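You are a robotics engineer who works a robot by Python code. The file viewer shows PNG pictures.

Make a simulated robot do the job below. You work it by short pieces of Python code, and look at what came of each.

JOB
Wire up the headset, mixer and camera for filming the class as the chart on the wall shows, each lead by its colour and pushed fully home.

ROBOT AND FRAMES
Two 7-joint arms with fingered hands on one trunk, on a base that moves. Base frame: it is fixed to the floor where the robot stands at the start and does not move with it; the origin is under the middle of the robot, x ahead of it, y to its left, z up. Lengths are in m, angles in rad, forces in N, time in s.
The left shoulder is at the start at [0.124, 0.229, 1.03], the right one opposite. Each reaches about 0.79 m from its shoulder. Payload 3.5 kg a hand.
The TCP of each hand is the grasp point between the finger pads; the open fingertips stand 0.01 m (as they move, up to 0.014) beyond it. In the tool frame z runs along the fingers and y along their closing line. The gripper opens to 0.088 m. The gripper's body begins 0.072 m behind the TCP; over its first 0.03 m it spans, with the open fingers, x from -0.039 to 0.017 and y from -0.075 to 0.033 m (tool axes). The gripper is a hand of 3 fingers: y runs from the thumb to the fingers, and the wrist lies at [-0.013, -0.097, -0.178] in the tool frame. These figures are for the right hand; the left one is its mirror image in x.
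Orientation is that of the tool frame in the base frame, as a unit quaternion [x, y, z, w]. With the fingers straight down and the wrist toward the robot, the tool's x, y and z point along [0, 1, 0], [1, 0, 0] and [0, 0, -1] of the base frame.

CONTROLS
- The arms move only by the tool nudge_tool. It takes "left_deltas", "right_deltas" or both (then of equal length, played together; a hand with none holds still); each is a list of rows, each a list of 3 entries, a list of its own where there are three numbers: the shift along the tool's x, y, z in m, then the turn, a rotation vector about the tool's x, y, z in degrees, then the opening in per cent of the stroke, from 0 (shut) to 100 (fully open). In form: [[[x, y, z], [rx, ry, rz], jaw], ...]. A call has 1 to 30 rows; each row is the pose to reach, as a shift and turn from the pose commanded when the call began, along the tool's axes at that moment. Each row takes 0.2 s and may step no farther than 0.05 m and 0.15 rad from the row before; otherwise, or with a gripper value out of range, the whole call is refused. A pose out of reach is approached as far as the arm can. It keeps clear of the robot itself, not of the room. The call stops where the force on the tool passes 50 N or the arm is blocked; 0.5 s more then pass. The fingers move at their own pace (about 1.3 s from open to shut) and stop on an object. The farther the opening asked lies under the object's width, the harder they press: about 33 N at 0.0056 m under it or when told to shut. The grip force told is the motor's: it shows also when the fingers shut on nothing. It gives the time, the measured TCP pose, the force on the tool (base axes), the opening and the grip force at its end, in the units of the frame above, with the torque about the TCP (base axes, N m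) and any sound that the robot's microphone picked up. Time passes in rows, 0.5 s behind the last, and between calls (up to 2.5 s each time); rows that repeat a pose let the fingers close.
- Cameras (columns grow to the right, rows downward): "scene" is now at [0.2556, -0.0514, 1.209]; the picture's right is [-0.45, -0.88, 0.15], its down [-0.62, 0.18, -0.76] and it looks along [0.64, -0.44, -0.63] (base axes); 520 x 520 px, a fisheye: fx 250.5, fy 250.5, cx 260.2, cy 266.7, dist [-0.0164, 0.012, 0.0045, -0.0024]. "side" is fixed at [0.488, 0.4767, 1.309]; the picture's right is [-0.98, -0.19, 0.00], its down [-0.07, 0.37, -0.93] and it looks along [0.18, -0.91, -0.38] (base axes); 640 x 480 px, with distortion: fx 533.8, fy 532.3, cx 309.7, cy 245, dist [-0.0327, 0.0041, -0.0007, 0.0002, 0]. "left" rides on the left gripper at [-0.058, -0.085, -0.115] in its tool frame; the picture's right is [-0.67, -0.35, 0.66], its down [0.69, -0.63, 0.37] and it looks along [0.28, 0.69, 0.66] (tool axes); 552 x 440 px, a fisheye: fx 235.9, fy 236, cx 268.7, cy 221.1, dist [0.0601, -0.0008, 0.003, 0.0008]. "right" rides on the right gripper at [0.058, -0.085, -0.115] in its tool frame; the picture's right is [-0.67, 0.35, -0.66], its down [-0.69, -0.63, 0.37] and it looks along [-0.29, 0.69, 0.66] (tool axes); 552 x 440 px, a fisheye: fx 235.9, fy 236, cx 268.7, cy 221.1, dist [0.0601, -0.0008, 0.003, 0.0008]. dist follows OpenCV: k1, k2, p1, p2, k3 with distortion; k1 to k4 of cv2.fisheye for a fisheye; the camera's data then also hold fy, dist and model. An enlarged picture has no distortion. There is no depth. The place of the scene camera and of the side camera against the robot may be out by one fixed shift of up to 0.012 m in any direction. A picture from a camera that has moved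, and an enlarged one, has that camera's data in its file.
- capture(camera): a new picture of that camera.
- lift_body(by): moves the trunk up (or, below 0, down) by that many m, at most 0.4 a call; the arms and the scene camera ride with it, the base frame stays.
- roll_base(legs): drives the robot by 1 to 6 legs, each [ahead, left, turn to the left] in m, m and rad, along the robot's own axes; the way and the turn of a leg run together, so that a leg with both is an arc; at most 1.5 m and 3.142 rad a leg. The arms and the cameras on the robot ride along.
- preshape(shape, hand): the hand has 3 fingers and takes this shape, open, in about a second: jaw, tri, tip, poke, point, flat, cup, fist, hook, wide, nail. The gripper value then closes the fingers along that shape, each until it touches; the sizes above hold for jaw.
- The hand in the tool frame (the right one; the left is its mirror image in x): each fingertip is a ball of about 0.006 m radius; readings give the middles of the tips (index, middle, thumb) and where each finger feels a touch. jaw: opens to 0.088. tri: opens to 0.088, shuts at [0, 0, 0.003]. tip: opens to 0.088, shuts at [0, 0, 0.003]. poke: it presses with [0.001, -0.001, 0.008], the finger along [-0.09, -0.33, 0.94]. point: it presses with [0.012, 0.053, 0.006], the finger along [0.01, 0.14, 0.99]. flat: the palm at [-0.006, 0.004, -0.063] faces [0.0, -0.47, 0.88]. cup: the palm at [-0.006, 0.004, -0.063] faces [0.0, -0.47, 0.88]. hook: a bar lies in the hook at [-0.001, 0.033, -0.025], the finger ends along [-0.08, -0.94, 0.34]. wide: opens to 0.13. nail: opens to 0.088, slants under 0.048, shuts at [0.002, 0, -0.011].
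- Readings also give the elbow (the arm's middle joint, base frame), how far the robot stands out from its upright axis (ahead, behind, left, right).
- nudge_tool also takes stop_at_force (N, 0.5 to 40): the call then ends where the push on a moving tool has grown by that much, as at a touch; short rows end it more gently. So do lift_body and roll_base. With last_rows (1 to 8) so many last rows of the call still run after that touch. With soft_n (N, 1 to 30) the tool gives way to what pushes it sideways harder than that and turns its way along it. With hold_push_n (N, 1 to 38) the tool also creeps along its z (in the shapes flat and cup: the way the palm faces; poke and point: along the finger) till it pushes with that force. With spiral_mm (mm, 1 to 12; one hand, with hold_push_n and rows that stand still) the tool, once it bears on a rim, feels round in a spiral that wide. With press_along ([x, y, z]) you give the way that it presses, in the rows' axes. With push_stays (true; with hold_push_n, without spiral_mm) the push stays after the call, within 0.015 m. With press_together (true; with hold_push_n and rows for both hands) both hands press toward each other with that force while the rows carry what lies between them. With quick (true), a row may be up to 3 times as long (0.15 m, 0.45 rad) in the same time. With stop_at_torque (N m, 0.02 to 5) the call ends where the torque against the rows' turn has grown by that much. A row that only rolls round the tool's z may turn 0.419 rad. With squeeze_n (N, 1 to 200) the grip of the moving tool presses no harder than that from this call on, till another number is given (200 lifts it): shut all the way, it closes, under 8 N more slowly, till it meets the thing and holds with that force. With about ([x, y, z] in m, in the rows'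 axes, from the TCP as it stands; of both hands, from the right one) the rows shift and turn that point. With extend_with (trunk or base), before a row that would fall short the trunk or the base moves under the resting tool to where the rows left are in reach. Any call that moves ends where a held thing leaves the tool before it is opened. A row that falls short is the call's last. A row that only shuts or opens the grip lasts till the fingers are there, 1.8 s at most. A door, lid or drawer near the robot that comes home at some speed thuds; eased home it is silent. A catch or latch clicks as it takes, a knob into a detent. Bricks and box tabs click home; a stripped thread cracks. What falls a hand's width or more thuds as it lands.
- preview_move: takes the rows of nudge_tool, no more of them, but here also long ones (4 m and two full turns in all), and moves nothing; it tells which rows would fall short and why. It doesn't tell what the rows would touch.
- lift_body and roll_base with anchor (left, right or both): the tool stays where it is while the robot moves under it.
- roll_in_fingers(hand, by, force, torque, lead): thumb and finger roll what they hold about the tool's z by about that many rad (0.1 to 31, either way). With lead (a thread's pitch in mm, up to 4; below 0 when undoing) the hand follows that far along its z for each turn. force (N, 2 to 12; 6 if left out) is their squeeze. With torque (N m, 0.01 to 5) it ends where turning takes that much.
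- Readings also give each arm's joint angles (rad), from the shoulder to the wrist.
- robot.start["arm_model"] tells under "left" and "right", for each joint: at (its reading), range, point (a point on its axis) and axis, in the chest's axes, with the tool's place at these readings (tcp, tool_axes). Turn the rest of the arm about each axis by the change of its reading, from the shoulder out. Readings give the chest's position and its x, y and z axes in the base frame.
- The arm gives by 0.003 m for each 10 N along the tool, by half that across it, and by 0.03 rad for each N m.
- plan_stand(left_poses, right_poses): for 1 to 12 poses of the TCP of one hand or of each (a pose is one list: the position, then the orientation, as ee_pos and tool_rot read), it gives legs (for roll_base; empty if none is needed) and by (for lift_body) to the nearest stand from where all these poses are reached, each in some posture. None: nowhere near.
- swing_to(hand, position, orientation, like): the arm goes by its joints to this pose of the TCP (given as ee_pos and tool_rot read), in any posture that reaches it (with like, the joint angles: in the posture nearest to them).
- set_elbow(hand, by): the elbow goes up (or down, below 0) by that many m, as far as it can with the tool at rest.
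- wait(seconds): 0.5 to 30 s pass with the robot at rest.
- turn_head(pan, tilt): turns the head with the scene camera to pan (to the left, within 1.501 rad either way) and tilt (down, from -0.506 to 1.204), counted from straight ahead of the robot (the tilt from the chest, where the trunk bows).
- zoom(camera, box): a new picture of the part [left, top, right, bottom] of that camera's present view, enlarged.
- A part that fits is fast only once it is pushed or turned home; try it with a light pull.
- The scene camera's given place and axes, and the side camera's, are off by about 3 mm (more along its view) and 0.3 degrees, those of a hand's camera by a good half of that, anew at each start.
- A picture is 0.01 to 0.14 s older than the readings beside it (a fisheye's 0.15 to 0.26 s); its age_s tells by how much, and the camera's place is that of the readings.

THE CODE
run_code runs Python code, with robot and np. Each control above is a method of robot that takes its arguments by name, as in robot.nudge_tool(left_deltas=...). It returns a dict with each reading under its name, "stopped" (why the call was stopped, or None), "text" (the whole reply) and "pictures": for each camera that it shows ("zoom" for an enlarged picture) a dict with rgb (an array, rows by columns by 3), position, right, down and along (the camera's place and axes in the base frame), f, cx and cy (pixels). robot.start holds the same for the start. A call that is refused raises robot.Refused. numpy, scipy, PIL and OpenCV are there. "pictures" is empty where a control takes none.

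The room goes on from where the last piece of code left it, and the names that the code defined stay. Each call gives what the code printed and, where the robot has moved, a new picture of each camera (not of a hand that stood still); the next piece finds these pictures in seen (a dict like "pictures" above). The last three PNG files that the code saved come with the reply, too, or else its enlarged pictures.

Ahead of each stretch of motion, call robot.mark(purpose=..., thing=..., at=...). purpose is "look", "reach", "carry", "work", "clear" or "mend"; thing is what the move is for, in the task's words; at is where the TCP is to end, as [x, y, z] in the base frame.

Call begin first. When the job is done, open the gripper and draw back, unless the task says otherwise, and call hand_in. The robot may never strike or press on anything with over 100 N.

Request:
begin()

```text
The code runs in /workdir/runs/start0.
time_s: 0.0
left_ee_pos: [0.4656, -0.0445, 1.1747]
left_tool_rot: [0.707, 0.708, 0.0, 0.0]
left_force: [0.0, -0.4, -0.5]
left_torque: [-0.02, -0.02, -0.03]
left_finger_gap: 0.0876
left_grasp_force: 0.2
left_shape: jaw
left_fingertips: [[-0.0045, 0.049, 0.0026], [0.0087, 0.05, 0.0029], [0.0005, -0.0501, 0.0008]]
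left_joint angles: [2.813, 0.723, -1.494, 1.459, 2.51, -1.984, 1.981]
left_elbow: [0.3008, 0.242, 1.2742]
right_ee_pos: [0.2957, -0.4413, 1.1545]
right_tool_rot: [0.706, 0.708, 0.0, -0.002]
right_force: [0.7, 0.7, 0.2]
right_torque: [0.03, -0.01, 0.02]
right_finger_gap: 0.0876
right_grasp_force: 0.1
right_shape: jaw
right_fingertips: [[0.0058, 0.0487, 0.0017], [-0.0091, 0.0504, 0.0031], [0.001, -0.0509, 0.0006]]
right_joint angles: [-1.11, 1.511, 2.403, 1.868, 2.841, -2.274, 1.164]
right_elbow: [0.0315, -0.5195, 1.1053]
trunk travel left (down, up): [-0.1, 0.355]
robot x, y, heading: [-0.0021, 0.0012, -0.003]
stands out: [0.53, 0.241, 0.301, 0.591]
chest position: [0.0708, -0.0023, 1.0146]
chest axes: [[0.9452, 0.0006, -0.3264], [0.0, 1.0, 0.0017], [0.3264, -0.0016, 0.9452]]
head pan, tilt: [-0.496, 0.394]
at 0 s; pictures: scene, right, left, side
```

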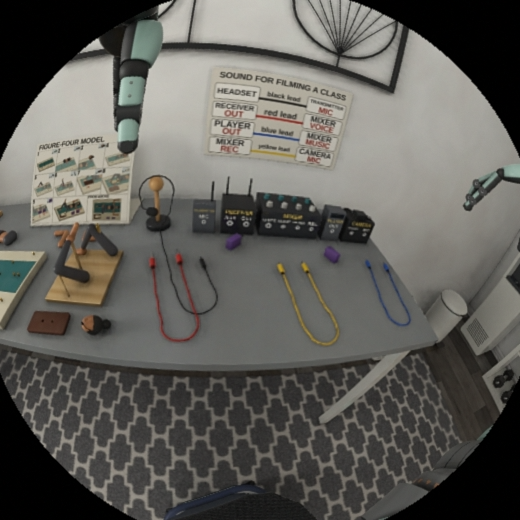

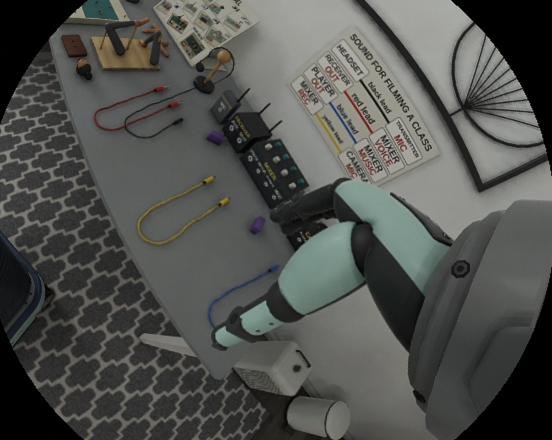

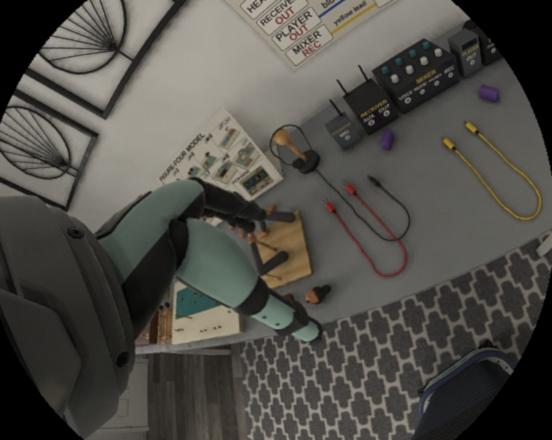

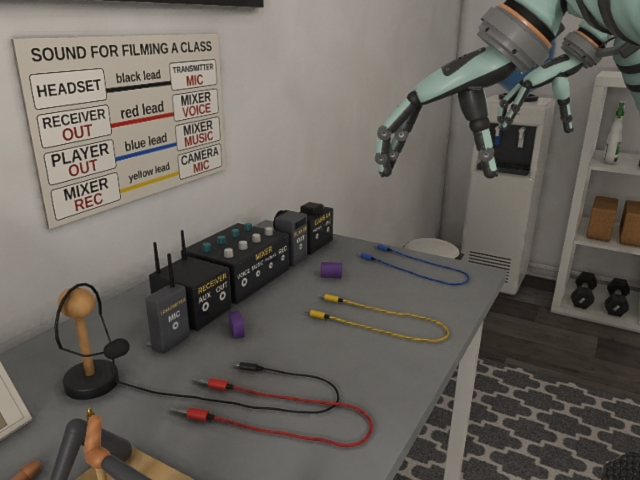

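```python
from PIL import Image
import cv2, json
print(robot.start.keys())
for k,v in robot.start['pictures'].items():
    print(k,{a:b for a,b in v.items() if a!='rgb'})
print(robot.start['arm_model'])
Z={}
def zoom(cam,box,name):
    r=robot.zoom(camera=cam,box=box)
    p=r['pictures']['zoom']; Z[name]=p
    Image.fromarray(p['rgb']).save(name+'.png')
    print(name,p['rgb'].shape,{a:b for a,b in p.items() if a!='rgb'})
    return p
zoom('scene',[185,170,285,270],'s1')
zoom('scene',[250,170,385,270],'s2')
zoom('scene',[195,55,365,180],'s3')
```

```text
dict_keys(['stopped', 'text', 'time_s', 'left_ee_pos', 'left_tool_rot', 'left_force', 'left_torque', 'left_finger_gap', 'left_grasp_force', 'left_shape', 'left_fingertips', 'left_joint angles', 'left_elbow', 'right_ee_pos', 'right_tool_rot', 'right_force', 'right_torque', 'right_finger_gap', 'right_grasp_force', 'right_shape', 'right_fingertips', 'right_joint angles', 'right_elbow', 'trunk travel left (down, up)', 'robot x, y, heading', 'stands out', 'chest position', 'chest axes', 'head pan, tilt', 'pictures', 'arm_model'])
scene {'position': array([ 0.2556, -0.0514,  1.209 ]), 'right': array([-0.4496, -0.8799,  0.1538]), 'down': array([-0.6212,  0.1843, -0.7616]), 'along': array([ 0.6418, -0.4379, -0.6295]), 'f': 250.5, 'cx': 260.2, 'cy': 266.7, 'fy': 250.5, 'dist': array([-0.0164,  0.012 ,  0.0045, -0.0024]), 'model': 'fisheye', 'age_s': 0.197}
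right {'position': array([ 0.2122, -0.3831,  1.2694]), 'right': array([ 0.3512, -0.6705,  0.6536]), 'down': array([-0.6282, -0.6863, -0.3666]), 'along': array([ 0.6943, -0.2818, -0.6622]), 'f': 235.9, 'cx': 268.7, 'cy': 221.1, 'fy': 236.0, 'dist': array([ 0.0601, -0.0008,  0.003 ,  0.0008]), 'model': 'fisheye', 'age_s': 0.231}
left {'position': array([ 0.3807, -0.1024,  1.2913]), 'right': array([-0.3493, -0.6696, -0.6554]), 'down': array([-0.6305,  0.6854, -0.3642]), 'along': array([ 0.6932,  0.2861, -0.6617]), 'f': 235.9, 'cx': 268.7, 'cy': 221.1, 'fy': 236.0, 'dist': array([ 0.0601, -0.0008,  0.003 ,  0.0008]), 'model': 'fisheye', 'age_s': 0.18}
side {'position': array([0.488 , 0.4767, 1.309 ]), 'right': array([-0.9811, -0.1937,  0.    ]), 'down': array([-0.0735,  0.3725, -0.9251]), 'along': array([ 0.1792, -0.9076, -0.3796]), 'f': 533.8, 'cx': 309.7, 'cy': 245.0, 'fy': 532.3, 'dist': array([-0.0327,  0.0041, -0.0007,  0.0002,  0.    ]), 'model': 'radial', 'age_s': 0.113}
{'left': {'at': [2.81312, 0.72204, -1.494, 1.45892, 2.51031, -1.98514, 1.9813], 'range': [[-1.15192, 2.96706], [-0.40143, 2.56563], [-2.56563, 2.56563], [0.03491, 2.51327], [-2.86234, 2.86234], [-2.86234, 2.86234], [-3.00197, 3.00197]], 'point': [[0.0386, 0.1747, -0.0053], [0.045, 0.2307, 0.0316], [0.0713, 0.2431, 0.1172], [0.1344, 0.2435, 0.3203], [0.1509, 0.162, 0.3682], [0.1684, -0.0263, 0.4131], [0.2141, -0.0264, 0.3825]], 'axis': [[0.0004, -0.9558, -0.294], [-0.9475, -0.0943, 0.3055], [-0.2915, -0.1376, -0.9466], [0.9548, 0.0183, -0.2967], [-0.0903, 0.9688, -0.2309], [-0.8573, 0.3454, -0.3817], [-0.8306, 0.0019, 0.5569]], 'slides': [False, False, False, False, False, False, False], 'tcp': [0.3183, -0.0394, 0.277], 'tool_axes': [[0.0008, 1.0, -0.0023], [0.9446, 0.0, 0.3282], [0.3281, -0.0024, -0.9446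]]}, 'right': {'at': [-1.11038, 1.51146, 2.40262, 1.8675, 2.84087, -2.27347, 1.16344], 'range': [[-1.15192, 2.96706], [-0.40143, 2.56563], [-2.56563, 2.56563], [0.03491, 2.51327], [-2.86234, 2.86234], [-2.86234, 2.86234], [-3.00197, 3.00197]], 'point': [[0.0385, -0.1713, -0.0048], [0.0205, -0.2354, 0.0059], [-0.008, -0.3203, 0.0174], [-0.0679, -0.517, 0.0724], [-0.0457, -0.5126, 0.1657], [0.0156, -0.4492, 0.3389], [0.0613, -0.4493, 0.3082]], 'axis': [[-0.0014, -0.9549, 0.2971], [-0.4467, 0.2664, 0.8541], [-0.316, -0.9401, 0.1279], [-0.9196, 0.3366, 0.2026], [0.3157, 0.3262, 0.891], [0.8585, -0.3418, 0.3823], [0.8304, -0.0007, -0.5572]], 'slides': [False, False, False, False, False, False, False], 'tcp': [0.1655, -0.4367, 0.2026], 'tool_axes': [[-0.0005, 1.0, -0.002], [0.9447, 0.0011, 0.3279], [0.3279, -0.0017, -0.9447]]}}
s1 (520, 520, 3) {'position': array([ 0.2556, -0.0514,  1.209 ]), 'right': array([-0.4496, -0.8799,  0.1538]), 'down': array([-0.6212,  0.1843, -0.7616]), 'along': array([ 0.6418, -0.4379, -0.6295]), 'f': 1195.0, 'cx': 393.2, 'cy': 503.7, 'age_s': 0.197}
s2 (520, 520, 3) {'position': array([ 0.2556, -0.0514,  1.209 ]), 'right': array([-0.4496, -0.8799,  0.1538]), 'down': array([-0.6212,  0.1843, -0.7616]), 'along': array([ 0.6418, -0.4379, -0.6295]), 'f': 834.6, 'cx': 35.8, 'cy': 441.2, 'age_s': 0.197}
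s3 (520, 520, 3) {'position': array([ 0.2556, -0.0514,  1.209 ]), 'right': array([-0.4496, -0.8799,  0.1538]), 'down': array([-0.6212,  0.1843, -0.7616]), 'along': array([ 0.6418, -0.4379, -0.6295]), 'f': 532.2, 'cx': 192.4, 'cy': 687.0, 'age_s': 0.197}
at 0 s; pictures: s1.png, s2.png, s3.png
```

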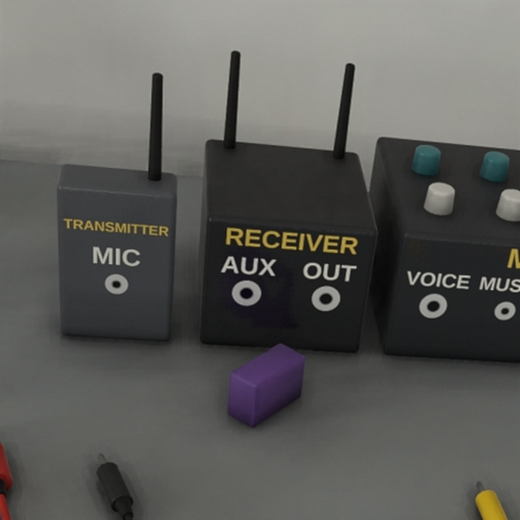

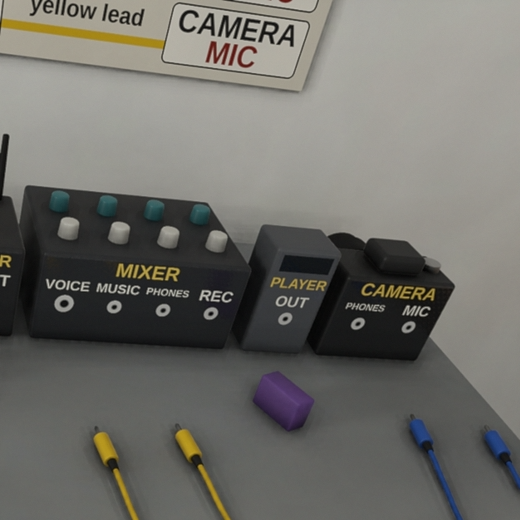

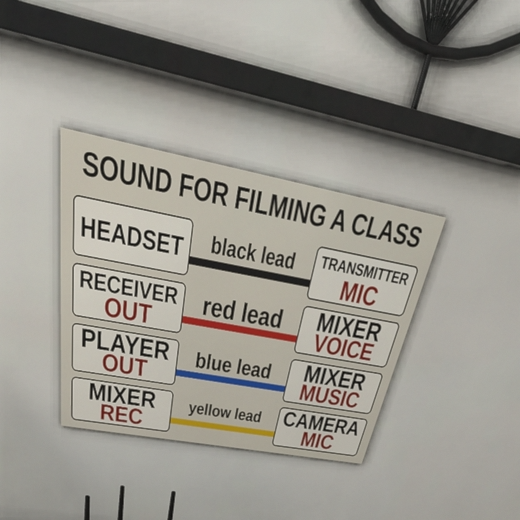

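```python
zoom('side',[135,230,255,360],'d1')
zoom('side',[225,190,345,310],'d2')
zoom('side',[160,335,280,455],'d3')
```

```text
d1 (480, 640, 3) {'position': array([0.488 , 0.4767, 1.309 ]), 'right': array([-0.9811, -0.1937,  0.    ]), 'down': array([-0.0735,  0.3725, -0.9251]), 'along': array([ 0.1792, -0.9076, -0.3796]), 'f': 1955.0, 'cx': 741.7, 'cy': 55.0, 'age_s': 0.113}
d2 (480, 640, 3) {'position': array([0.488 , 0.4767, 1.309 ]), 'right': array([-0.9811, -0.1937,  0.    ]), 'down': array([-0.0735,  0.3725, -0.9251]), 'along': array([ 0.1792, -0.9076, -0.3796]), 'f': 2126.1, 'cx': 418.5, 'cy': 219.7, 'age_s': 0.113}
d3 (480, 640, 3) {'position': array([0.488 , 0.4767, 1.309 ]), 'right': array([-0.9811, -0.1937,  0.    ]), 'down': array([-0.0735,  0.3725, -0.9251]), 'along': array([ 0.1792, -0.9076, -0.3796]), 'f': 2099.4, 'cx': 675.3, 'cy': -355.7, 'age_s': 0.113}
at 0 s; pictures: d1.png, d2.png, d3.png
```

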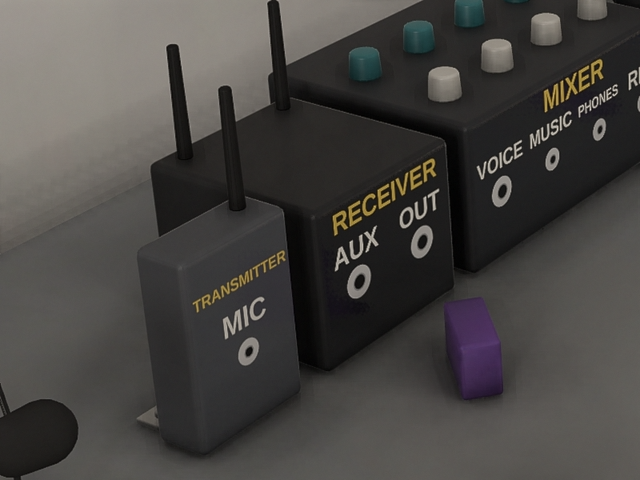

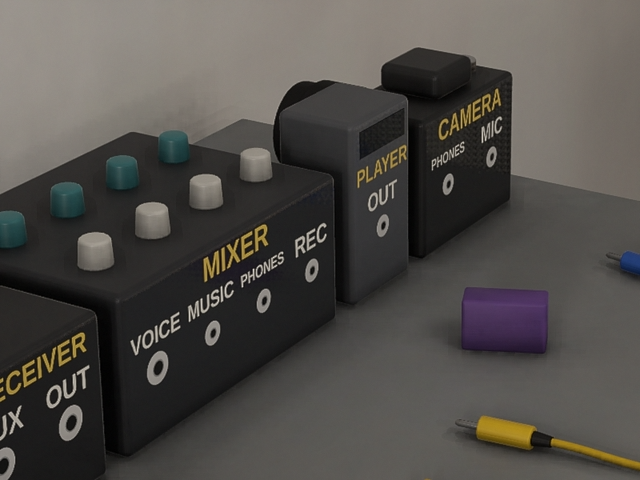

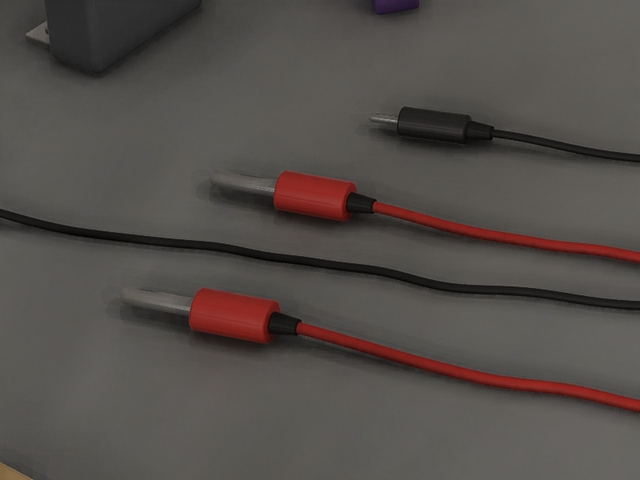

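```python
zoom('side',[295,225,405,335],'d4')
zoom('scene',[140,235,220,315],'s4')
zoom('scene',[265,235,335,305],'s5')
```

```text
d4 (480, 640, 3) {'position': array([0.488 , 0.4767, 1.309 ]), 'right': array([-0.9811, -0.1937,  0.    ]), 'down': array([-0.0735,  0.3725, -0.9251]), 'along': array([ 0.1792, -0.9076, -0.3796]), 'f': 2317.4, 'cx': 144.5, 'cy': 87.0, 'age_s': 0.113}
s4 (520, 520, 3) {'position': array([ 0.2556, -0.0514,  1.209 ]), 'right': array([-0.4496, -0.8799,  0.1538]), 'down': array([-0.6212,  0.1843, -0.7616]), 'along': array([ 0.6418, -0.4379, -0.6295]), 'f': 1413.0, 'cx': 748.6, 'cy': 207.2, 'age_s': 0.197}
s5 (520, 520, 3) {'position': array([ 0.2556, -0.0514,  1.209 ]), 'right': array([-0.4496, -0.8799,  0.1538]), 'down': array([-0.6212,  0.1843, -0.7616]), 'along': array([ 0.6418, -0.4379, -0.6295]), 'f': 1784.0, 'cx': -34.5, 'cy': 234.8, 'age_s': 0.197}
at 0 s; pictures: d4.png, s4.png, s5.png
```

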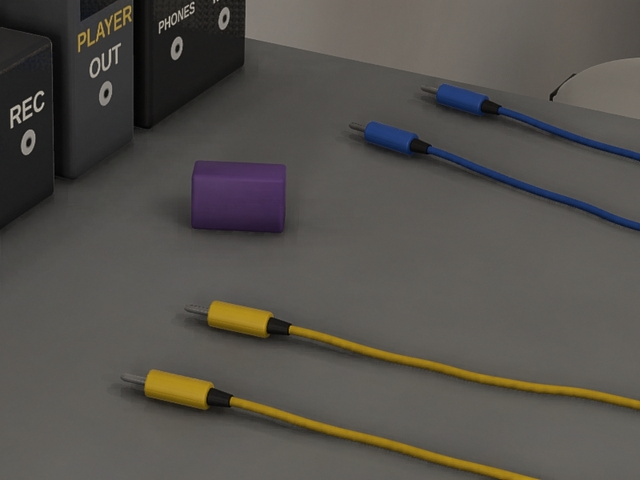

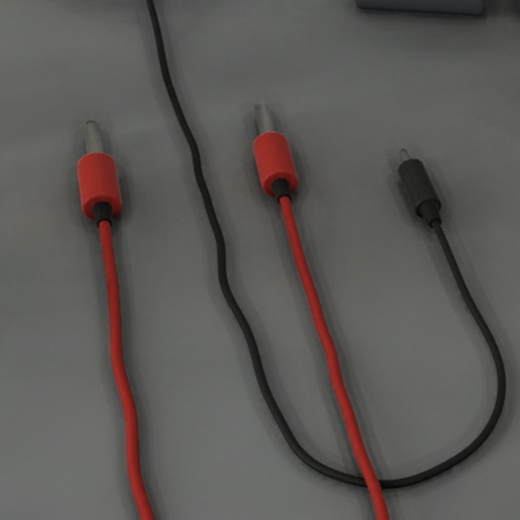

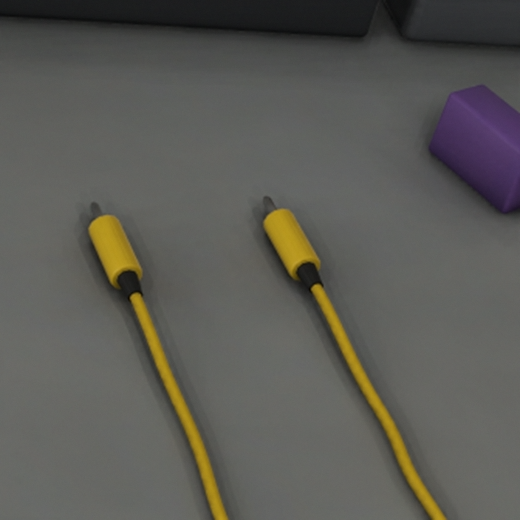

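```python
zoom('scene',[345,235,415,305],'s6')
zoom('scene',[120,160,290,360],'s7')
zoom('scene',[250,160,450,360],'s8')
```

```text
s6 (520, 520, 3) {'position': array([ 0.2556, -0.0514,  1.209 ]), 'right': array([-0.4496, -0.8799,  0.1538]), 'down': array([-0.6212,  0.1843, -0.7616]), 'along': array([ 0.6418, -0.4379, -0.6295]), 'f': 1409.0, 'cx': -497.5, 'cy': 237.8, 'age_s': 0.197}
s7 (520, 520, 3) {'position': array([ 0.2556, -0.0514,  1.209 ]), 'right': array([-0.4496, -0.8799,  0.1538]), 'down': array([-0.6212,  0.1843, -0.7616]), 'along': array([ 0.6418, -0.4379, -0.6295]), 'f': 541.2, 'cx': 409.1, 'cy': 279.5, 'age_s': 0.197}
s8 (520, 520, 3) {'position': array([ 0.2556, -0.0514,  1.209 ]), 'right': array([-0.4496, -0.8799,  0.1538]), 'down': array([-0.6212,  0.1843, -0.7616]), 'along': array([ 0.6418, -0.4379, -0.6295]), 'f': 479.4, 'cx': 21.1, 'cy': 280.0, 'age_s': 0.197}
at 0 s; pictures: s6.png, s7.png, s8.png
```

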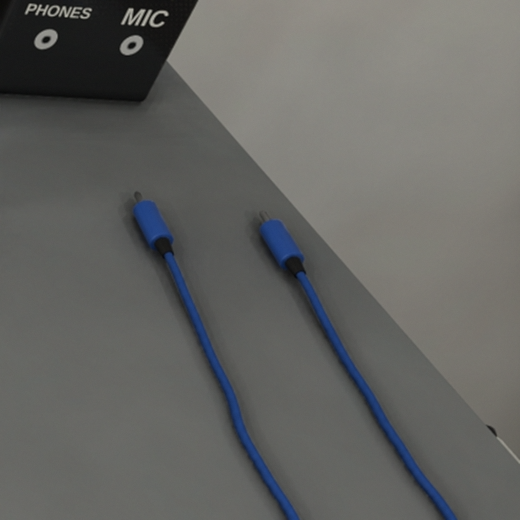

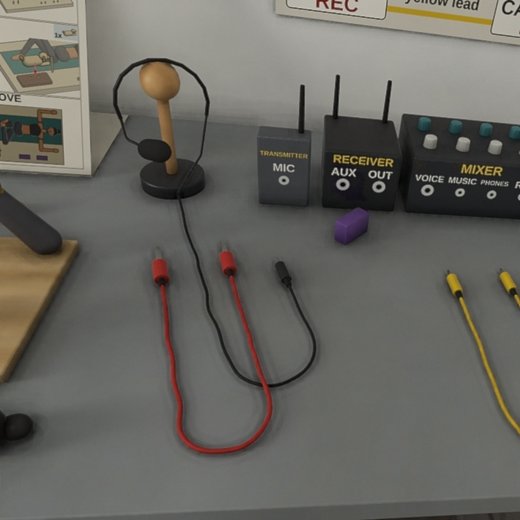

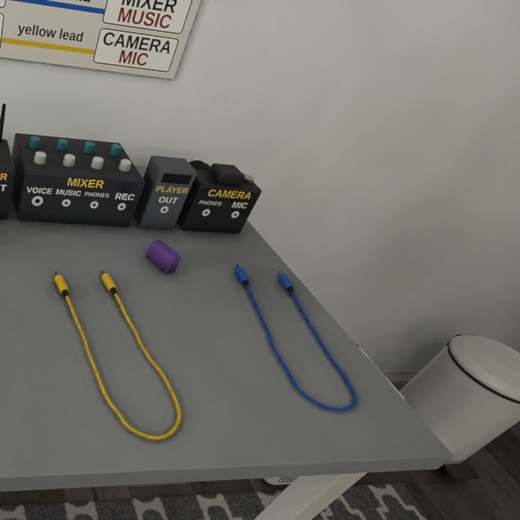

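```python
from scipy.spatial.transform import Rotation as Rot
from scipy.optimize import least_squares
np.set_printoptions(precision=4,suppress=True,linewidth=160)
def ray(p,u,v):
    if p.get('model')=='fisheye':
        K=np.array([[p['f'],0,p['cx']],[0,p['fy'],p['cy']],[0,0,1]])
        x,y=cv2.fisheye.undistortPoints(np.array([[[u,v]]],float),K,np.array(p['dist'],float))[0,0]
    elif p.get('model')=='radial':
        K=np.array([[p['f'],0,p['cx']],[0,p['fy'],p['cy']],[0,0,1]])
        x,y=cv2.undistortPoints(np.array([[[u,v]]],float),K,np.array(p['dist'],float))[0,0]
    else:
        x=(u-p['cx'])/p['f'];y=(v-p['cy'])/p['f']
    d=x*np.array(p['right'])+y*np.array(p['down'])+np.array(p['along'])
    return np.array(p['position'],float),d/np.linalg.norm(d)
def proj(p,X):
    d=np.array(X,float)-p['position']; c=np.array([d@p['right'],d@p['down'],d@p['along']])
    if p.get('model')=='fisheye':
        r=np.hypot(c[0],c[1]);th=np.arctan2(r,c[2]);k=p['dist']
        t=th*(1+k[0]*th**2+k[1]*th**4+k[2]*th**6+k[3]*th**8)
        return np.array([p['cx']+p['f']*t*c[0]/r,p['cy']+p['fy']*t*c[1]/r])
    if p.get('model')=='radial':
        K=np.array([[p['f'],0,p['cx']],[0,p['fy'],p['cy']],[0,0,1]])
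        return cv2.projectPoints(c[None],np.zeros(3),np.zeros(3),K,np.array(p['dist'],float))[0][0,0]
    return np.array([p['cx']+p['f']*c[0]/c[2],p['cy']+p['f']*c[1]/c[2]])
def tri(obs):
    A=np.zeros((3,3));b=np.zeros(3);R=[]
    for n,u,v in obs:
        o,d=ray(Z[n] if isinstance(n,str) else n,u,v);M=np.eye(3)-np.outer(d,d);A+=M;b+=M@o;R.append((o,M))
    X=np.linalg.solve(A,b)
    return X,[round(float(np.linalg.norm(M@(X-o))*1000),1) for o,M in R]
def onz(n,u,v,z):
    o,d=ray(Z[n] if isinstance(n,str) else n,u,v);return o+d*(z-o[2])/d[2]
OBS={
'T_MIC':[('s1',116.5,284),('d1',248.5,351)],
'R_AUX':[('s1',246.5,293),('d1',359,281.5)],
'R_OUT':[('s1',326,298.5),('d1',422,241.5)],
'VOICE':[('s1',433,306),('d1',502,191)],
'MUSIC':[('s2',114,307),('d2',212.5,333)],
'PHONES':[('s2',163,310.5),('d2',263.5,300.5)],
'REC':[('s2',211,313.5),('d2',311.5,270)],
'P_OUT':[('s2',285.5,319),('d2',382.5,225.5)],
'C_PH':[('s6',46,39.5),('d4',177,48)],
'C_MIC':[('s6',131.5,45),('d4',224,18)],
'redL_tip':[('s4',91,123),('d3',123,294)],
'redL_rear':[('s4',105,222),('d3',299,327)],
'redR_tip':[('s4',261,106),('d3',212,179)],
'redR_rear':[('s4',284,197),('d3',374,206)],
'blk_tip':[('s4',403,151),('d3',371,118)],
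'blk_rear':[('s4',435,223),('d3',493,132)],
'yelL_tip':[('s5',95,205),('d4',122,377)],
'yelL_rear':[('s5',135,295),('d4',231,400)],
'yelR_tip':[('s5',267,199),('d4',186,308)],
'yelR_rear':[('s5',316,286),('d4',290,329)],
'bluL_tip':[('s6',137,193),('d4',350,125)],
'bluL_rear':[('s6',168,253),('d4',429,149)],
'bluR_tip':[('s6',262,213),('d4',422,88)],
'bluR_rear':[('s6',300,273),('d4',499,109)],
'T_botR':[('s1',171,339),('d1',299,394)],
'R_botR':[('s1',359,351),('d1',453,289)],
'M_botR':[('s2',226,348),('d2',335,320)],
'C_botR':[('s6',143,101),('d4',244,65)],
}
P={}
for k,o in OBS.items():
    X,e=tri(o);P[k]=X;print(k,X,e)
zoom('left',[315,60,455,200],'l1')
zoom('left',[400,20,530,170],'l2')
zoom('right',[140,70,300,230],'r1')
```

```text
T_MIC [ 0.8586 -0.2397  0.843 ] [1.9, 1.9]
R_AUX [ 0.8333 -0.3113  0.8429] [1.9, 1.9]
R_OUT [ 0.8173 -0.3566  0.843 ] [2.0, 2.0]
VOICE [ 0.7949 -0.4194  0.843 ] [2.2, 2.2]
MUSIC [ 0.7799 -0.4637  0.8424] [2.4, 2.4]
PHONES [ 0.7649 -0.5078  0.8421] [2.5, 2.5]
REC [ 0.7498 -0.5519  0.842 ] [2.4, 2.4]
P_OUT [ 0.7255 -0.6231  0.8412] [2.5, 2.5]
C_PH [ 0.7001 -0.6934  0.8417] [2.5, 2.5]
C_MIC [ 0.6825 -0.7454  0.8415] [2.5, 2.5]
redL_tip [ 0.7965 -0.0759  0.8112] [1.4, 1.4]
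redL_rear [ 0.7291 -0.0716  0.8115] [1.1, 1.1]
redR_tip [ 0.7923 -0.1459  0.81  ] [1.4, 1.4]
redR_rear [ 0.7251 -0.1404  0.8117] [1.2, 1.2]
blk_tip [ 0.7455 -0.1969  0.8091] [1.6, 1.6]
blk_rear [ 0.6938 -0.1953  0.8104] [1.9, 1.9]
yelL_tip [ 0.6677 -0.3871  0.8089] [2.1, 2.1]
yelL_rear [ 0.6176 -0.3738  0.8106] [2.0, 2.0]
yelR_tip [ 0.6518 -0.4555  0.8088] [2.1, 2.1]
yelR_rear [ 0.6018 -0.4423  0.8102] [2.0, 2.0]
bluL_tip [ 0.6021 -0.6845  0.8076] [2.4, 2.4]
bluL_rear [ 0.557  -0.6573  0.8092] [2.2, 2.2]
bluR_tip [ 0.5681 -0.7471  0.8066] [2.7, 2.7]
bluR_rear [ 0.5233 -0.7201  0.8086] [2.6, 2.6]
T_botR [ 0.8519 -0.2718  0.8028] [0.4, 0.4]
R_botR [ 0.8123 -0.3824  0.8032] [1.0, 1.0]
M_botR [ 0.7445 -0.5806  0.801 ] [0.9, 0.9]
C_botR [ 0.6742 -0.7704  0.8036] [2.4, 2.4]
l1 (552, 552, 3) {'position': array([ 0.3807, -0.1024,  1.2913]), 'right': array([-0.3493, -0.6696, -0.6554]), 'down': array([-0.6305,  0.6854, -0.3642]), 'along': array([ 0.6932,  0.2861, -0.6617]), 'f': 587.9, 'cx': -116.9, 'cy': 591.5, 'age_s': 0.18}
l2 (552, 552, 3) {'position': array([ 0.3807, -0.1024,  1.2913]), 'right': array([-0.3493, -0.6696, -0.6554]), 'down': array([-0.6305,  0.6854, -0.3642]), 'along': array([ 0.6932,  0.2861, -0.6617]), 'f': 289.9, 'cx': -69.7, 'cy': 621.4, 'age_s': 0.18}
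r1 (552, 552, 3) {'position': array([ 0.2122, -0.3831,  1.2694]), 'right': array([ 0.3512, -0.6705,  0.6536]), 'down': array([-0.6282, -0.6863, -0.3666]), 'along': array([ 0.6943, -0.2818, -0.6622]), 'f': 658.4, 'cx': 450.0, 'cy': 525.0, 'age_s': 0.231}
at 0 s; pictures: l1.png, l2.png, r1.png
```

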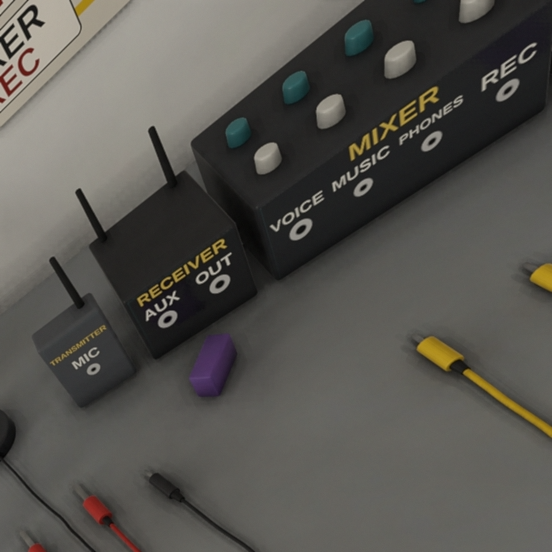

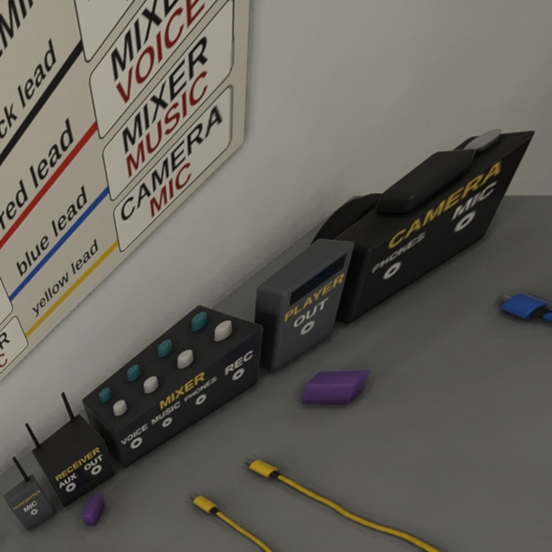

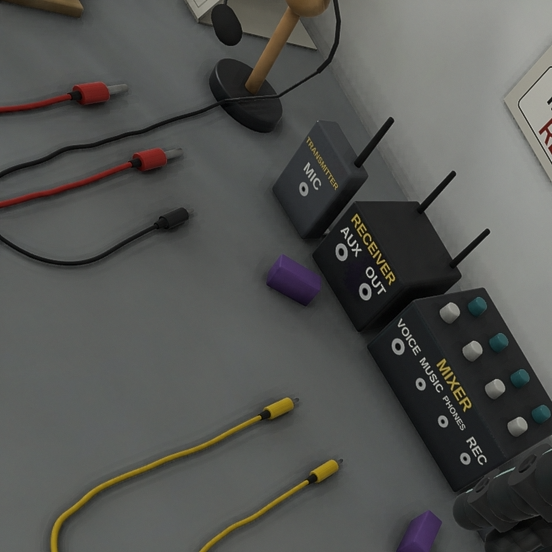

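```python
OBS['T_MIC']+=[('l1',93.5,369),('r1',304.5,189)]
OBS['R_AUX']+=[('l1',168,319),('r1',341.5,252)]
OBS['R_OUT']+=[('l1',219.5,284),('r1',365,291.5)]
OBS['VOICE']+=[('l1',301,229.5),('r1',398,346.5)]
OBS['MUSIC']+=[('l1',363,187),('r1',420.5,384)]
OBS['PHONES']+=[('l1',431.5,141),('r1',442.5,421.5)]
OBS['REC']+=[('l1',507.5,90.5),('r1',465,459)]
OBS['P_OUT']+=[('l2',308,328)]
OBS['C_PH']+=[('l2',392,269.5)]
OBS['C_MIC']+=[('l2',465,221.5)]
OBS['redL_rear']+=[('r1',71,97)]
OBS['redR_rear']+=[('r1',129,166),('l1',111,524)]
OBS['blk_rear']+=[('r1',154,226),('l1',184,499)]
OBS['yelL_rear']+=[('r1',260,417),('l1',467,371)]
OBS['yelR_rear']+=[('r1',307,481)]
OBS['yelL_tip']+=[('r1',299,399),('l1',413,339)]
OBS['yelR_tip']+=[('r1',343,460)]
for k in ['T_botR','R_botR','M_botR','C_botR']: OBS.pop(k)
def camof(n): return {'s':0,'d':1,'l':2,'r':3}[n[0]]
keys=list(OBS)
def adj(p,t,r):
    q=dict(p);R=Rot.from_rotvec(r).as_matrix()
    q['position']=p['position']+t
    for a in('right','down','along'): q[a]=R@p[a]
    return q
def res(x):
    sh=x[:3];c=x[3:27].reshape(4,6);X=x[27:].reshape(-1,3);r=[]
    for k,Xk in zip(keys,X):
        for n,u,v in OBS[k]:
            i=camof(n);q=adj(Z[n],c[i,:3]+(sh if i<2 else 0),c[i,3:])
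            w=1.0 if not('tip' in k or 'rear' in k) else 2.5
            r+=list((proj(q,Xk)-[u,v])/w/0.7)
    r+=list(sh/0.006)
    for i in range(4):
        s=1 if i<2 else .55
        r+=list(c[i,:3]/(0.002*s))+list(c[i,3:]/(np.radians(0.2)*s))
    return np.array(r)
x0=np.r_[np.zeros(27),np.concatenate([P[k] for k in keys])]
s=least_squares(res,x0,x_scale=0.001)
print(s.cost,len(s.fun),s.x[:3]);print(s.x[3:27].reshape(4,6))
CAL0=s.x[:27].copy()
for k,X in zip(keys,s.x[27:].reshape(-1,3)):
    print(k,X,X-P[k]);P[k]=X
J=np.array([P[k] for k in keys[:10]])
u,sv,vt=np.linalg.svd(J-J.mean(0));print(vt[0],np.degrees(np.arctan2(vt[0,0],vt[0,1])),(J-J.mean(0))@vt.T)
for k in ['redL','redR','blk','yelL','yelR','bluL','bluR']:
    d=P[k+'_tip']-P[k+'_rear'];print(k,np.linalg.norm(d),np.degrees(np.arctan2(d[1],d[0])))
```

```text
13.42731944130843 179 [ 0.0024  0.006  -0.0042]
[[-0.0001 -0.     -0.      0.0001 -0.0024  0.0027]
 [ 0.0003  0.0007 -0.0004  0.003  -0.0005  0.0006]
 [-0.0004 -0.0005  0.0005 -0.0018  0.0004 -0.001 ]
 [ 0.0003  0.0003 -0.0004  0.0007  0.0007  0.    ]]
T_MIC [ 0.8627 -0.2319  0.838 ] [ 0.0041  0.0079 -0.0049]
R_AUX [ 0.8375 -0.3036  0.8377] [ 0.0042  0.0076 -0.0052]
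R_OUT [ 0.8215 -0.3489  0.8377] [ 0.0042  0.0077 -0.0052]
VOICE [ 0.7994 -0.4123  0.8374] [ 0.0045  0.0072 -0.0056]
MUSIC [ 0.7844 -0.4563  0.8371] [ 0.0045  0.0074 -0.0054]
PHONES [ 0.7692 -0.5     0.8368] [ 0.0043  0.0078 -0.0053]
REC [ 0.754  -0.5438  0.8365] [ 0.0042  0.0081 -0.0055]
P_OUT [ 0.7297 -0.6151  0.8356] [ 0.0042  0.008  -0.0056]
C_PH [ 0.7047 -0.6862  0.8358] [ 0.0046  0.0072 -0.0059]
C_MIC [ 0.6868 -0.7375  0.8357] [ 0.0044  0.0078 -0.0058]
redL_tip [ 0.8006 -0.068   0.8061] [ 0.004   0.0079 -0.0051]
redL_rear [ 0.7332 -0.064   0.8061] [ 0.0042  0.0077 -0.0055]
redR_tip [ 0.7965 -0.1381  0.8048] [ 0.0042  0.0078 -0.0053]
redR_rear [ 0.7293 -0.133   0.8058] [ 0.0043  0.0074 -0.0059]
blk_tip [ 0.7498 -0.1894  0.8036] [ 0.0043  0.0075 -0.0056]
blk_rear [ 0.698  -0.1881  0.8045] [ 0.0042  0.0072 -0.0059]
yelL_tip [ 0.6719 -0.3796  0.8029] [ 0.0042  0.0074 -0.0059]
yelL_rear [ 0.6223 -0.368   0.8038] [ 0.0047  0.0059 -0.0069]
yelR_tip [ 0.6566 -0.4491  0.8024] [ 0.0048  0.0064 -0.0064]
yelR_rear [ 0.6065 -0.4363  0.8035] [ 0.0047  0.006  -0.0067]
bluL_tip [ 0.6069 -0.6781  0.8011] [ 0.0048  0.0064 -0.0065]
bluL_rear [ 0.5618 -0.6515  0.8024] [ 0.0048  0.0058 -0.0068]
bluR_tip [ 0.5729 -0.7407  0.8   ] [ 0.0048  0.0063 -0.0066]
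bluR_rear [ 0.5282 -0.7145  0.8016] [ 0.0048  0.0057 -0.007 ]
[-0.3278 -0.9447 -0.005 ] -160.86222104269277 [[-0.2665 -0.0004  0.0001]
 [-0.1905 -0.0001 -0.    ]
 [-0.1425  0.0003 -0.    ]
 [-0.0753  0.0004 -0.0001]
 [-0.0289  0.0001 -0.    ]
 [ 0.0174  0.0001 -0.    ]
 [ 0.0638  0.0001 -0.    ]
 [ 0.1391 -0.0006 -0.0001]
 [ 0.2145 -0.      0.0001]
 [ 0.2689  0.0002  0.0001]]
redL 0.06742634622239409 -3.4080482716726
redR 0.06739391930033986 -4.383363683711033
blk 0.05183885989030771 -1.4958574061362742
yelL 0.050946698977053215 -13.257727753447046
yelR 0.051654145909996556 -14.377000731524461
bluL 0.052357665219473416 -30.500031520538347
bluR 0.051928311890042406 -30.409963229780868
at 0 s; pictures: none, as the robot has not moved
```

```python
def calz(n,cal=None):
    cal=CAL0 if cal is None else cal
    c=cal[3:27].reshape(4,6);i=camof(n)
    return adj(Z[n],c[i,:3]+(cal[:3] if i<2 else 0),c[i,3:])
Z['s0']=robot.start['pictures']['scene'];Z['d0']=robot.start['pictures']['side'];Z['l0']=robot.start['pictures']['left'];Z['r0']=robot.start['pictures']['right']
hd=np.radians(-19.14);nv=np.array([np.cos(hd),np.sin(hd),0]);lv=np.array([-np.sin(hd),np.cos(hd),0]);up=np.array([0,0,1.])
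A0=np.mean(J@nv)
def ab(X): return np.array([X@nv-A0,X@lv,X[2]])
def xyz(a,b,z): return (a+A0)*nv+b*lv+z*up
def tc(obs): return tri([(calz(n),u,v) for n,u,v in obs])
for k in keys: print(k,ab(P[k]))
for nm,o in {'antT_top':[('s1',158,75),('d1',225,89)],'antT_bot':[('s1',155,177),('d1',237,207)],'antR1_top':[('s1',236,53),('d1',173,47)],'antR2_top':[('s1',350,66),('d1',274,3)],
 'Ttop_R':[('s1',177,196),('d1',284,212)],'Rtop_R':[('s1',376,226),('d1',444,143)],'Mtop_R':[('s2',250,267),('d2',333,179)],'Ptop_R':[('s2',340,251),('d2',407,98)],'Ctop_R':[('s2',455,283),('d2',512,74)],
 'er1_topfar':[('s1',281,345),('d1',481,298)],'er1_topnear':[('s1',231,376),('d1',463,348)],'er2_a':[('s2',262,376),('d2',465,289)],'er2_b':[('s2',314,400),('d2',546,292)]}.items():
    X,e=tc(o);print(nm,ab(X),e)
for nm,(n,u,v) in {'edge1':('s0',200,364),'edge2':('s0',330,355),'corner':('s8',452,456),'edge0':('s0',60,353),'redge':('s6',168,62),'redge2':('s6',490,425),
  'redloop':('s7',222,451),'blkloop':('s7',265,385),'yelloop':('s8',155,438),'bluloop':('s8',340,409),'hs':('s7',172,186),'board':('s7',78,245),
  'e1a':('s1',229,414),'e1b':('s1',251,428),'e1c':('s1',301,396),'e2a':('s2',254,402),'e2b':('s2',289,431),'e2c':('s2',303,427)}.items():
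    X=onz(calz(n),u,v,0.797);print(nm,X,ab(X))
def clen(n,pts,z=0.799):
    Q=np.array([onz(calz(n),u,v,z) for u,v in pts]);return np.sum(np.linalg.norm(np.diff(Q,axis=0),axis=1))
print('red',clen('s7',[(162,285),(167,340),(178,400),(181,435),(200,449),(230,451),(258,438),(270,410),(262,375),(247,325),(232,277)]))
print('blk',clen('s7',[(180,198),(196,260),(210,315),(228,360),(248,381),(280,384),(305,370),(315,345),(305,315),(289,286)]))
print('yel',clen('s8',[(67,296),(88,350),(105,398),(128,428),(155,438),(174,428),(178,405),(160,372),(138,340),(115,294)]))
print('blu',clen('s8',[(247,286),(265,325),(280,362),(303,394),(330,408),(350,406),(355,392),(335,362),(312,326),(292,293)]))
zoom('side',[360,0,590,200],'d5')
zoom('scene',[85,10,190,160],'s9')
zoom('scene',[130,400,400,520],'s10')
```

```text
T_MIC [0.0003 0.0638 0.838 ]
R_AUX [ 0.0001 -0.0122  0.8377]
R_OUT [-0.0002 -0.0602  0.8377]
VOICE [-0.0003 -0.1274  0.8374]
MUSIC [-0.0001 -0.1739  0.8371]
PHONES [-0.0001 -0.2201  0.8368]
REC [-0.0001 -0.2665  0.8365]
P_OUT [ 0.0003 -0.3418  0.8356]
C_PH [ 0.0001 -0.4172  0.8358]
C_MIC [-0.     -0.4716  0.8357]
redL_tip [-0.1121  0.1983  0.8061]
redL_rear [-0.177   0.18    0.8061]
redR_tip [-0.093   0.1307  0.8048]
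redR_rear [-0.1581  0.1135  0.8058]
blk_tip [-0.1202  0.0669  0.8036]
blk_rear [-0.1696  0.0512  0.8045]
yelL_tip [-0.1315 -0.1384  0.8029]
yelL_rear [-0.1822 -0.1436  0.8038]
yelR_tip [-0.1232 -0.209   0.8024]
yelR_rear [-0.1747 -0.2133  0.8035]
bluL_tip [-0.095  -0.4416  0.8011]
bluL_rear [-0.1463 -0.4313  0.8024]
bluR_tip [-0.1066 -0.5119  0.8   ]
bluR_rear [-0.1575 -0.5018  0.8016]
antT_top [0.018  0.0436 0.9572] [0.1, 0.1]
antT_bot [0.0187 0.0436 0.8981] [0.0, 0.0]
antR1_top [ 0.0978 -0.0018  0.945 ] [0.1, 0.1]
antR2_top [ 0.0969 -0.0714  0.9449] [0.1, 0.1]
Ttop_R [0.0021 0.0313 0.895 ] [0.6, 0.6]
Rtop_R [ 0.0015 -0.0839  0.885 ] [2.0, 2.0]
Mtop_R [-0.0002 -0.2887  0.8843] [1.7, 1.7]
Ptop_R [-0.0007 -0.3673  0.9071] [1.5, 1.5]
Ctop_R [-0.0001 -0.4963  0.8842] [1.8, 1.8]
er1_topfar [-0.0614 -0.0284  0.8398] [1.5, 1.5]
er1_topnear [-0.0715 -0.0015  0.8266] [0.8, 0.8]
er2_a [-0.0842 -0.2896  0.8319] [3.5, 3.5]
er2_b [-0.1118 -0.3284  0.8249] [0.0, 0.0]
edge1 [ 0.4647 -0.0995  0.797 ] [-0.4191  0.0584  0.797 ]
edge2 [ 0.3865 -0.3406  0.797 ] [-0.4139 -0.195   0.797 ]
corner [ 0.2657 -0.6595  0.797 ] [-0.4235 -0.5359  0.797 ]
edge0 [0.5549 0.1723 0.797 ] [-0.4229  0.3447  0.797 ]
redge [ 0.7097 -0.8199  0.797 ] [ 0.0486 -0.5419  0.797 ]
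redge2 [ 0.4207 -0.7198  0.797 ] [-0.2573 -0.542   0.797 ]
redloop [ 0.5243 -0.0779  0.797 ] [-0.3698  0.0983  0.797 ]
blkloop [ 0.5786 -0.1282  0.797 ] [-0.3021  0.0686  0.797 ]
yelloop [ 0.4115 -0.3485  0.797 ] [-0.3877 -0.1943  0.797 ]
bluloop [ 0.3582 -0.5876  0.797 ] [-0.3596 -0.4377  0.797 ]
hs [ 0.9442 -0.1045  0.797 ] [0.0356 0.2108 0.797 ]
board [0.8384 0.0099 0.797 ] [-0.1019  0.2843  0.797 ]
e1a [ 0.7765 -0.2719  0.797 ] [-0.068  -0.0023  0.797 ]
e1b [ 0.7606 -0.2792  0.797 ] [-0.0806 -0.0144  0.797 ]
e1c [ 0.7827 -0.32    0.797 ] [-0.0464 -0.0457  0.797 ]
e2a [ 0.6689 -0.5438  0.797 ] [-0.0805 -0.2944  0.797 ]
e2b [ 0.6257 -0.5481  0.797 ] [-0.1199 -0.3126  0.797 ]
e2c [ 0.6265 -0.5649  0.797 ] [-0.1136 -0.3283  0.797 ]
red 0.4795283723991952
blk 0.5094566935598956
yel 0.4725395560153911
blu 0.4713857114514666
d5 (480, 640, 3) {'position': array([0.488 , 0.4767, 1.309 ]), 'right': array([-0.9811, -0.1937,  0.    ]), 'down': array([-0.0735,  0.3725, -0.9251]), 'along': array([ 0.1792, -0.9076, -0.3796]), 'f': 1256.3, 'cx': -73.9, 'cy': 586.2, 'age_s': 0.113}
s9 (520, 520, 3) {'position': array([ 0.2556, -0.0514,  1.209 ]), 'right': array([-0.4496, -0.8799,  0.1538]), 'down': array([-0.6212,  0.1843, -0.7616]), 'along': array([ 0.6418, -0.4379, -0.6295]), 'f': 283.2, 'cx': 607.2, 'cy': 607.2, 'age_s': 0.197}
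s10 (520, 520, 3) {'position': array([ 0.2556, -0.0514,  1.209 ]), 'right': array([-0.4496, -0.8799,  0.1538]), 'down': array([-0.6212,  0.1843, -0.7616]), 'along': array([ 0.6418, -0.4379, -0.6295]), 'f': 121.2, 'cx': 259.8, 'cy': 259.8, 'age_s': 0.197}
at 0 s; pictures: d5.png, s9.png, s10.png
```

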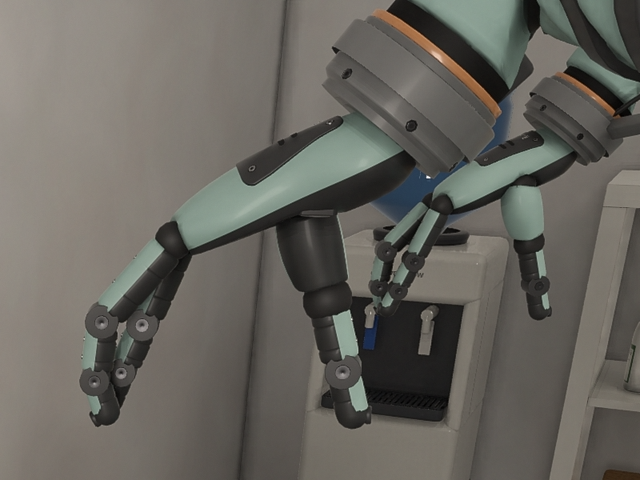

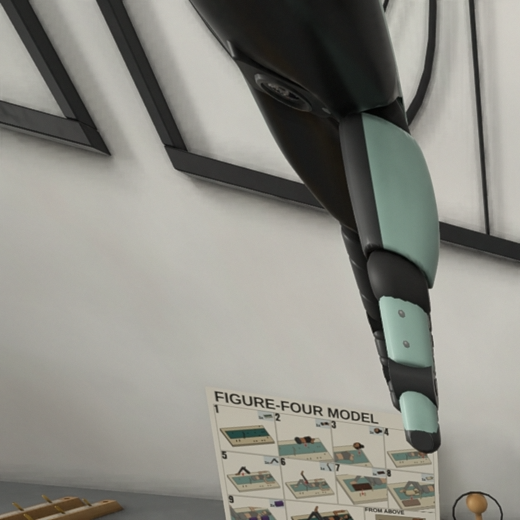

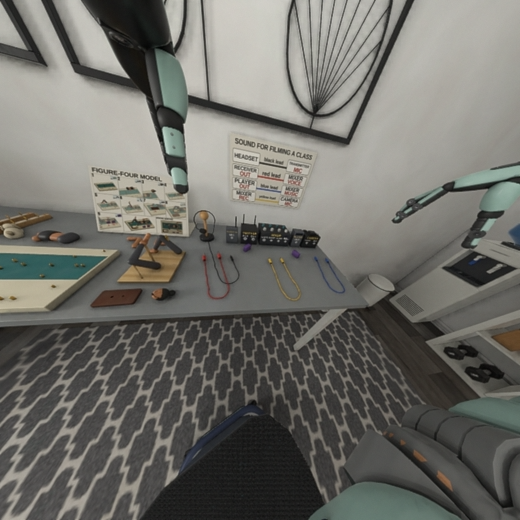

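```python
AM=robot.start['arm_model']
def fk_chest(h,q):
    m=AM[h];R=np.eye(3);t=np.zeros(3);pts=[]
    for i in range(7):
        ax=np.array(m['axis'][i]);ax/=np.linalg.norm(ax);p=np.array(m['point'][i])
        pts.append(R@p+t)
        Ri=Rot.from_rotvec(ax*(q[i]-m['at'][i])).as_matrix()
        t=R@(p-Ri@p)+t;R=R@Ri
    return R@np.array(m['tcp'])+t,R@np.array(m['tool_axes']).T,np.array(pts)
def fk(h,q,cp,cR):
    p,R,pts=fk_chest(h,q);return cp+cR@p,cR@R,cp+pts@cR.T
st=robot.start;cp0=np.array(st['chest position']);cR0=np.array(st['chest axes']).T
for h in('left','right'):
    p,R,pts=fk(h,st[h+'_joint angles'],cp0,cR0);print(h,p,st[h+'_ee_pos'],Rot.from_matrix(R).as_quat());print(pts)
TH=np.radians(12)
def toolR(h,psi,th=TH,roll=0):
    f=np.array([np.cos(psi),np.sin(psi),0]);l=np.array([-np.sin(psi),np.cos(psi),0])
    z=-up*np.cos(th)+f*np.sin(th);y=l if h=='right' else -l
    return Rot.from_rotvec(f*roll).as_matrix()@np.c_[np.cross(y,z),y,z]
def pose(h,X,psi): return list(map(float,X))+list(map(float,Rot.from_matrix(toolR(h,psi)).as_quat()))
def plugpose(h,k):
    d=P[k+'_tip']-P[k+'_rear'];psi=np.arctan2(d[1],d[0]);d/=np.linalg.norm(d)
    return pose(h,P[k+'_rear']+d*0.02+up*0.004,psi)
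def jackpose(h,k): return pose(h,P[k]-nv*0.018,hd)
RP=[plugpose('right',k) for k in('yelL','yelR','bluL','bluR')]+[jackpose('right',k) for k in('MUSIC','REC','P_OUT','C_MIC')]
LP=[plugpose('left',k) for k in('redL','redR','blk')]+[jackpose('left',k) for k in('T_MIC','R_OUT','VOICE')]
RP2=[plugpose('right',k) for k in('redL','redR','blk')]+[jackpose('right',k) for k in('T_MIC','R_OUT','VOICE')]
for kw in(dict(right_poses=RP),dict(left_poses=LP),dict(right_poses=RP2),dict(right_poses=RP,left_poses=LP)):
    try: r=robot.plan_stand(**kw);print(r['text'] if r else r)
    except Exception as e: print(e)
print('leg',ab(onz(calz('s0'),325,422,0)),ab(onz(calz('s0'),412,352,0.77)))
print(tc([('s0',325,422),('r0',143,338)]))
for z in(.2,.3,.4): print(z,onz(calz('s0'),250,483,z),onz(calz('s0'),168,513,z),onz(calz('s0'),300,505,z))
print(tc([('s0',250,483),('l0',492,349)]))
```

```text
left [ 0.4622 -0.0418  1.1726] [0.4656, -0.0445, 1.1747] [ 0.707   0.7072 -0.0002  0.0014]
[[ 0.1056  0.1724  0.9973]
 [ 0.1237  0.2284  1.0302]
 [ 0.1764  0.2407  1.1025]
 [ 0.3024  0.2411  1.2739]
 [ 0.3337  0.1595  1.3137]
 [ 0.365  -0.0288  1.3502]
 [ 0.3982 -0.0289  1.3064]]
right [ 0.2931 -0.4392  1.1514] [0.2957, -0.4413, 1.1545] [0.7068 0.7074 0.0005 0.0009]
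[[ 0.1056 -0.1736  0.9972]
 [ 0.0921 -0.2377  1.0131]
 [ 0.0689 -0.3226  1.0331]
 [ 0.0301 -0.5194  1.1043]
 [ 0.0815 -0.5151  1.1852]
 [ 0.1959 -0.4519  1.3291]
 [ 0.2291 -0.452   1.2852]]
legs: [[0.225, -0.225, 0.0]]
by: 0.0
legs: [[0.3, -0.225, 0.0]]
by: 0.0
legs: [[0.225, -0.075, 0.0]]
by: 0.0
legs: [[0.3, -0.225, 0.0], [0.0, 0.0, -0.262]]
by: 0.0
leg [-0.386 -0.511  0.   ] [-0.4288 -0.4454  0.77  ]
(array([ 0.3128, -0.6329,  0.0327]), [5.0, 5.0])
0.2 [ 0.2174 -0.1576  0.2   ] [0.2092 0.1598 0.2   ] [ 0.0493 -0.2753  0.2   ]
0.3 [ 0.2215 -0.1464  0.3   ] [0.214  0.1394 0.3   ] [ 0.07   -0.2525  0.3   ]
0.4 [ 0.2255 -0.1352  0.4   ] [0.2189 0.119  0.4   ] [ 0.0908 -0.2296  0.4   ]
(array([ 0.2187, -0.1529,  0.3106]), [8.3, 8.3])
at 0 s; pictures: scene, side
```

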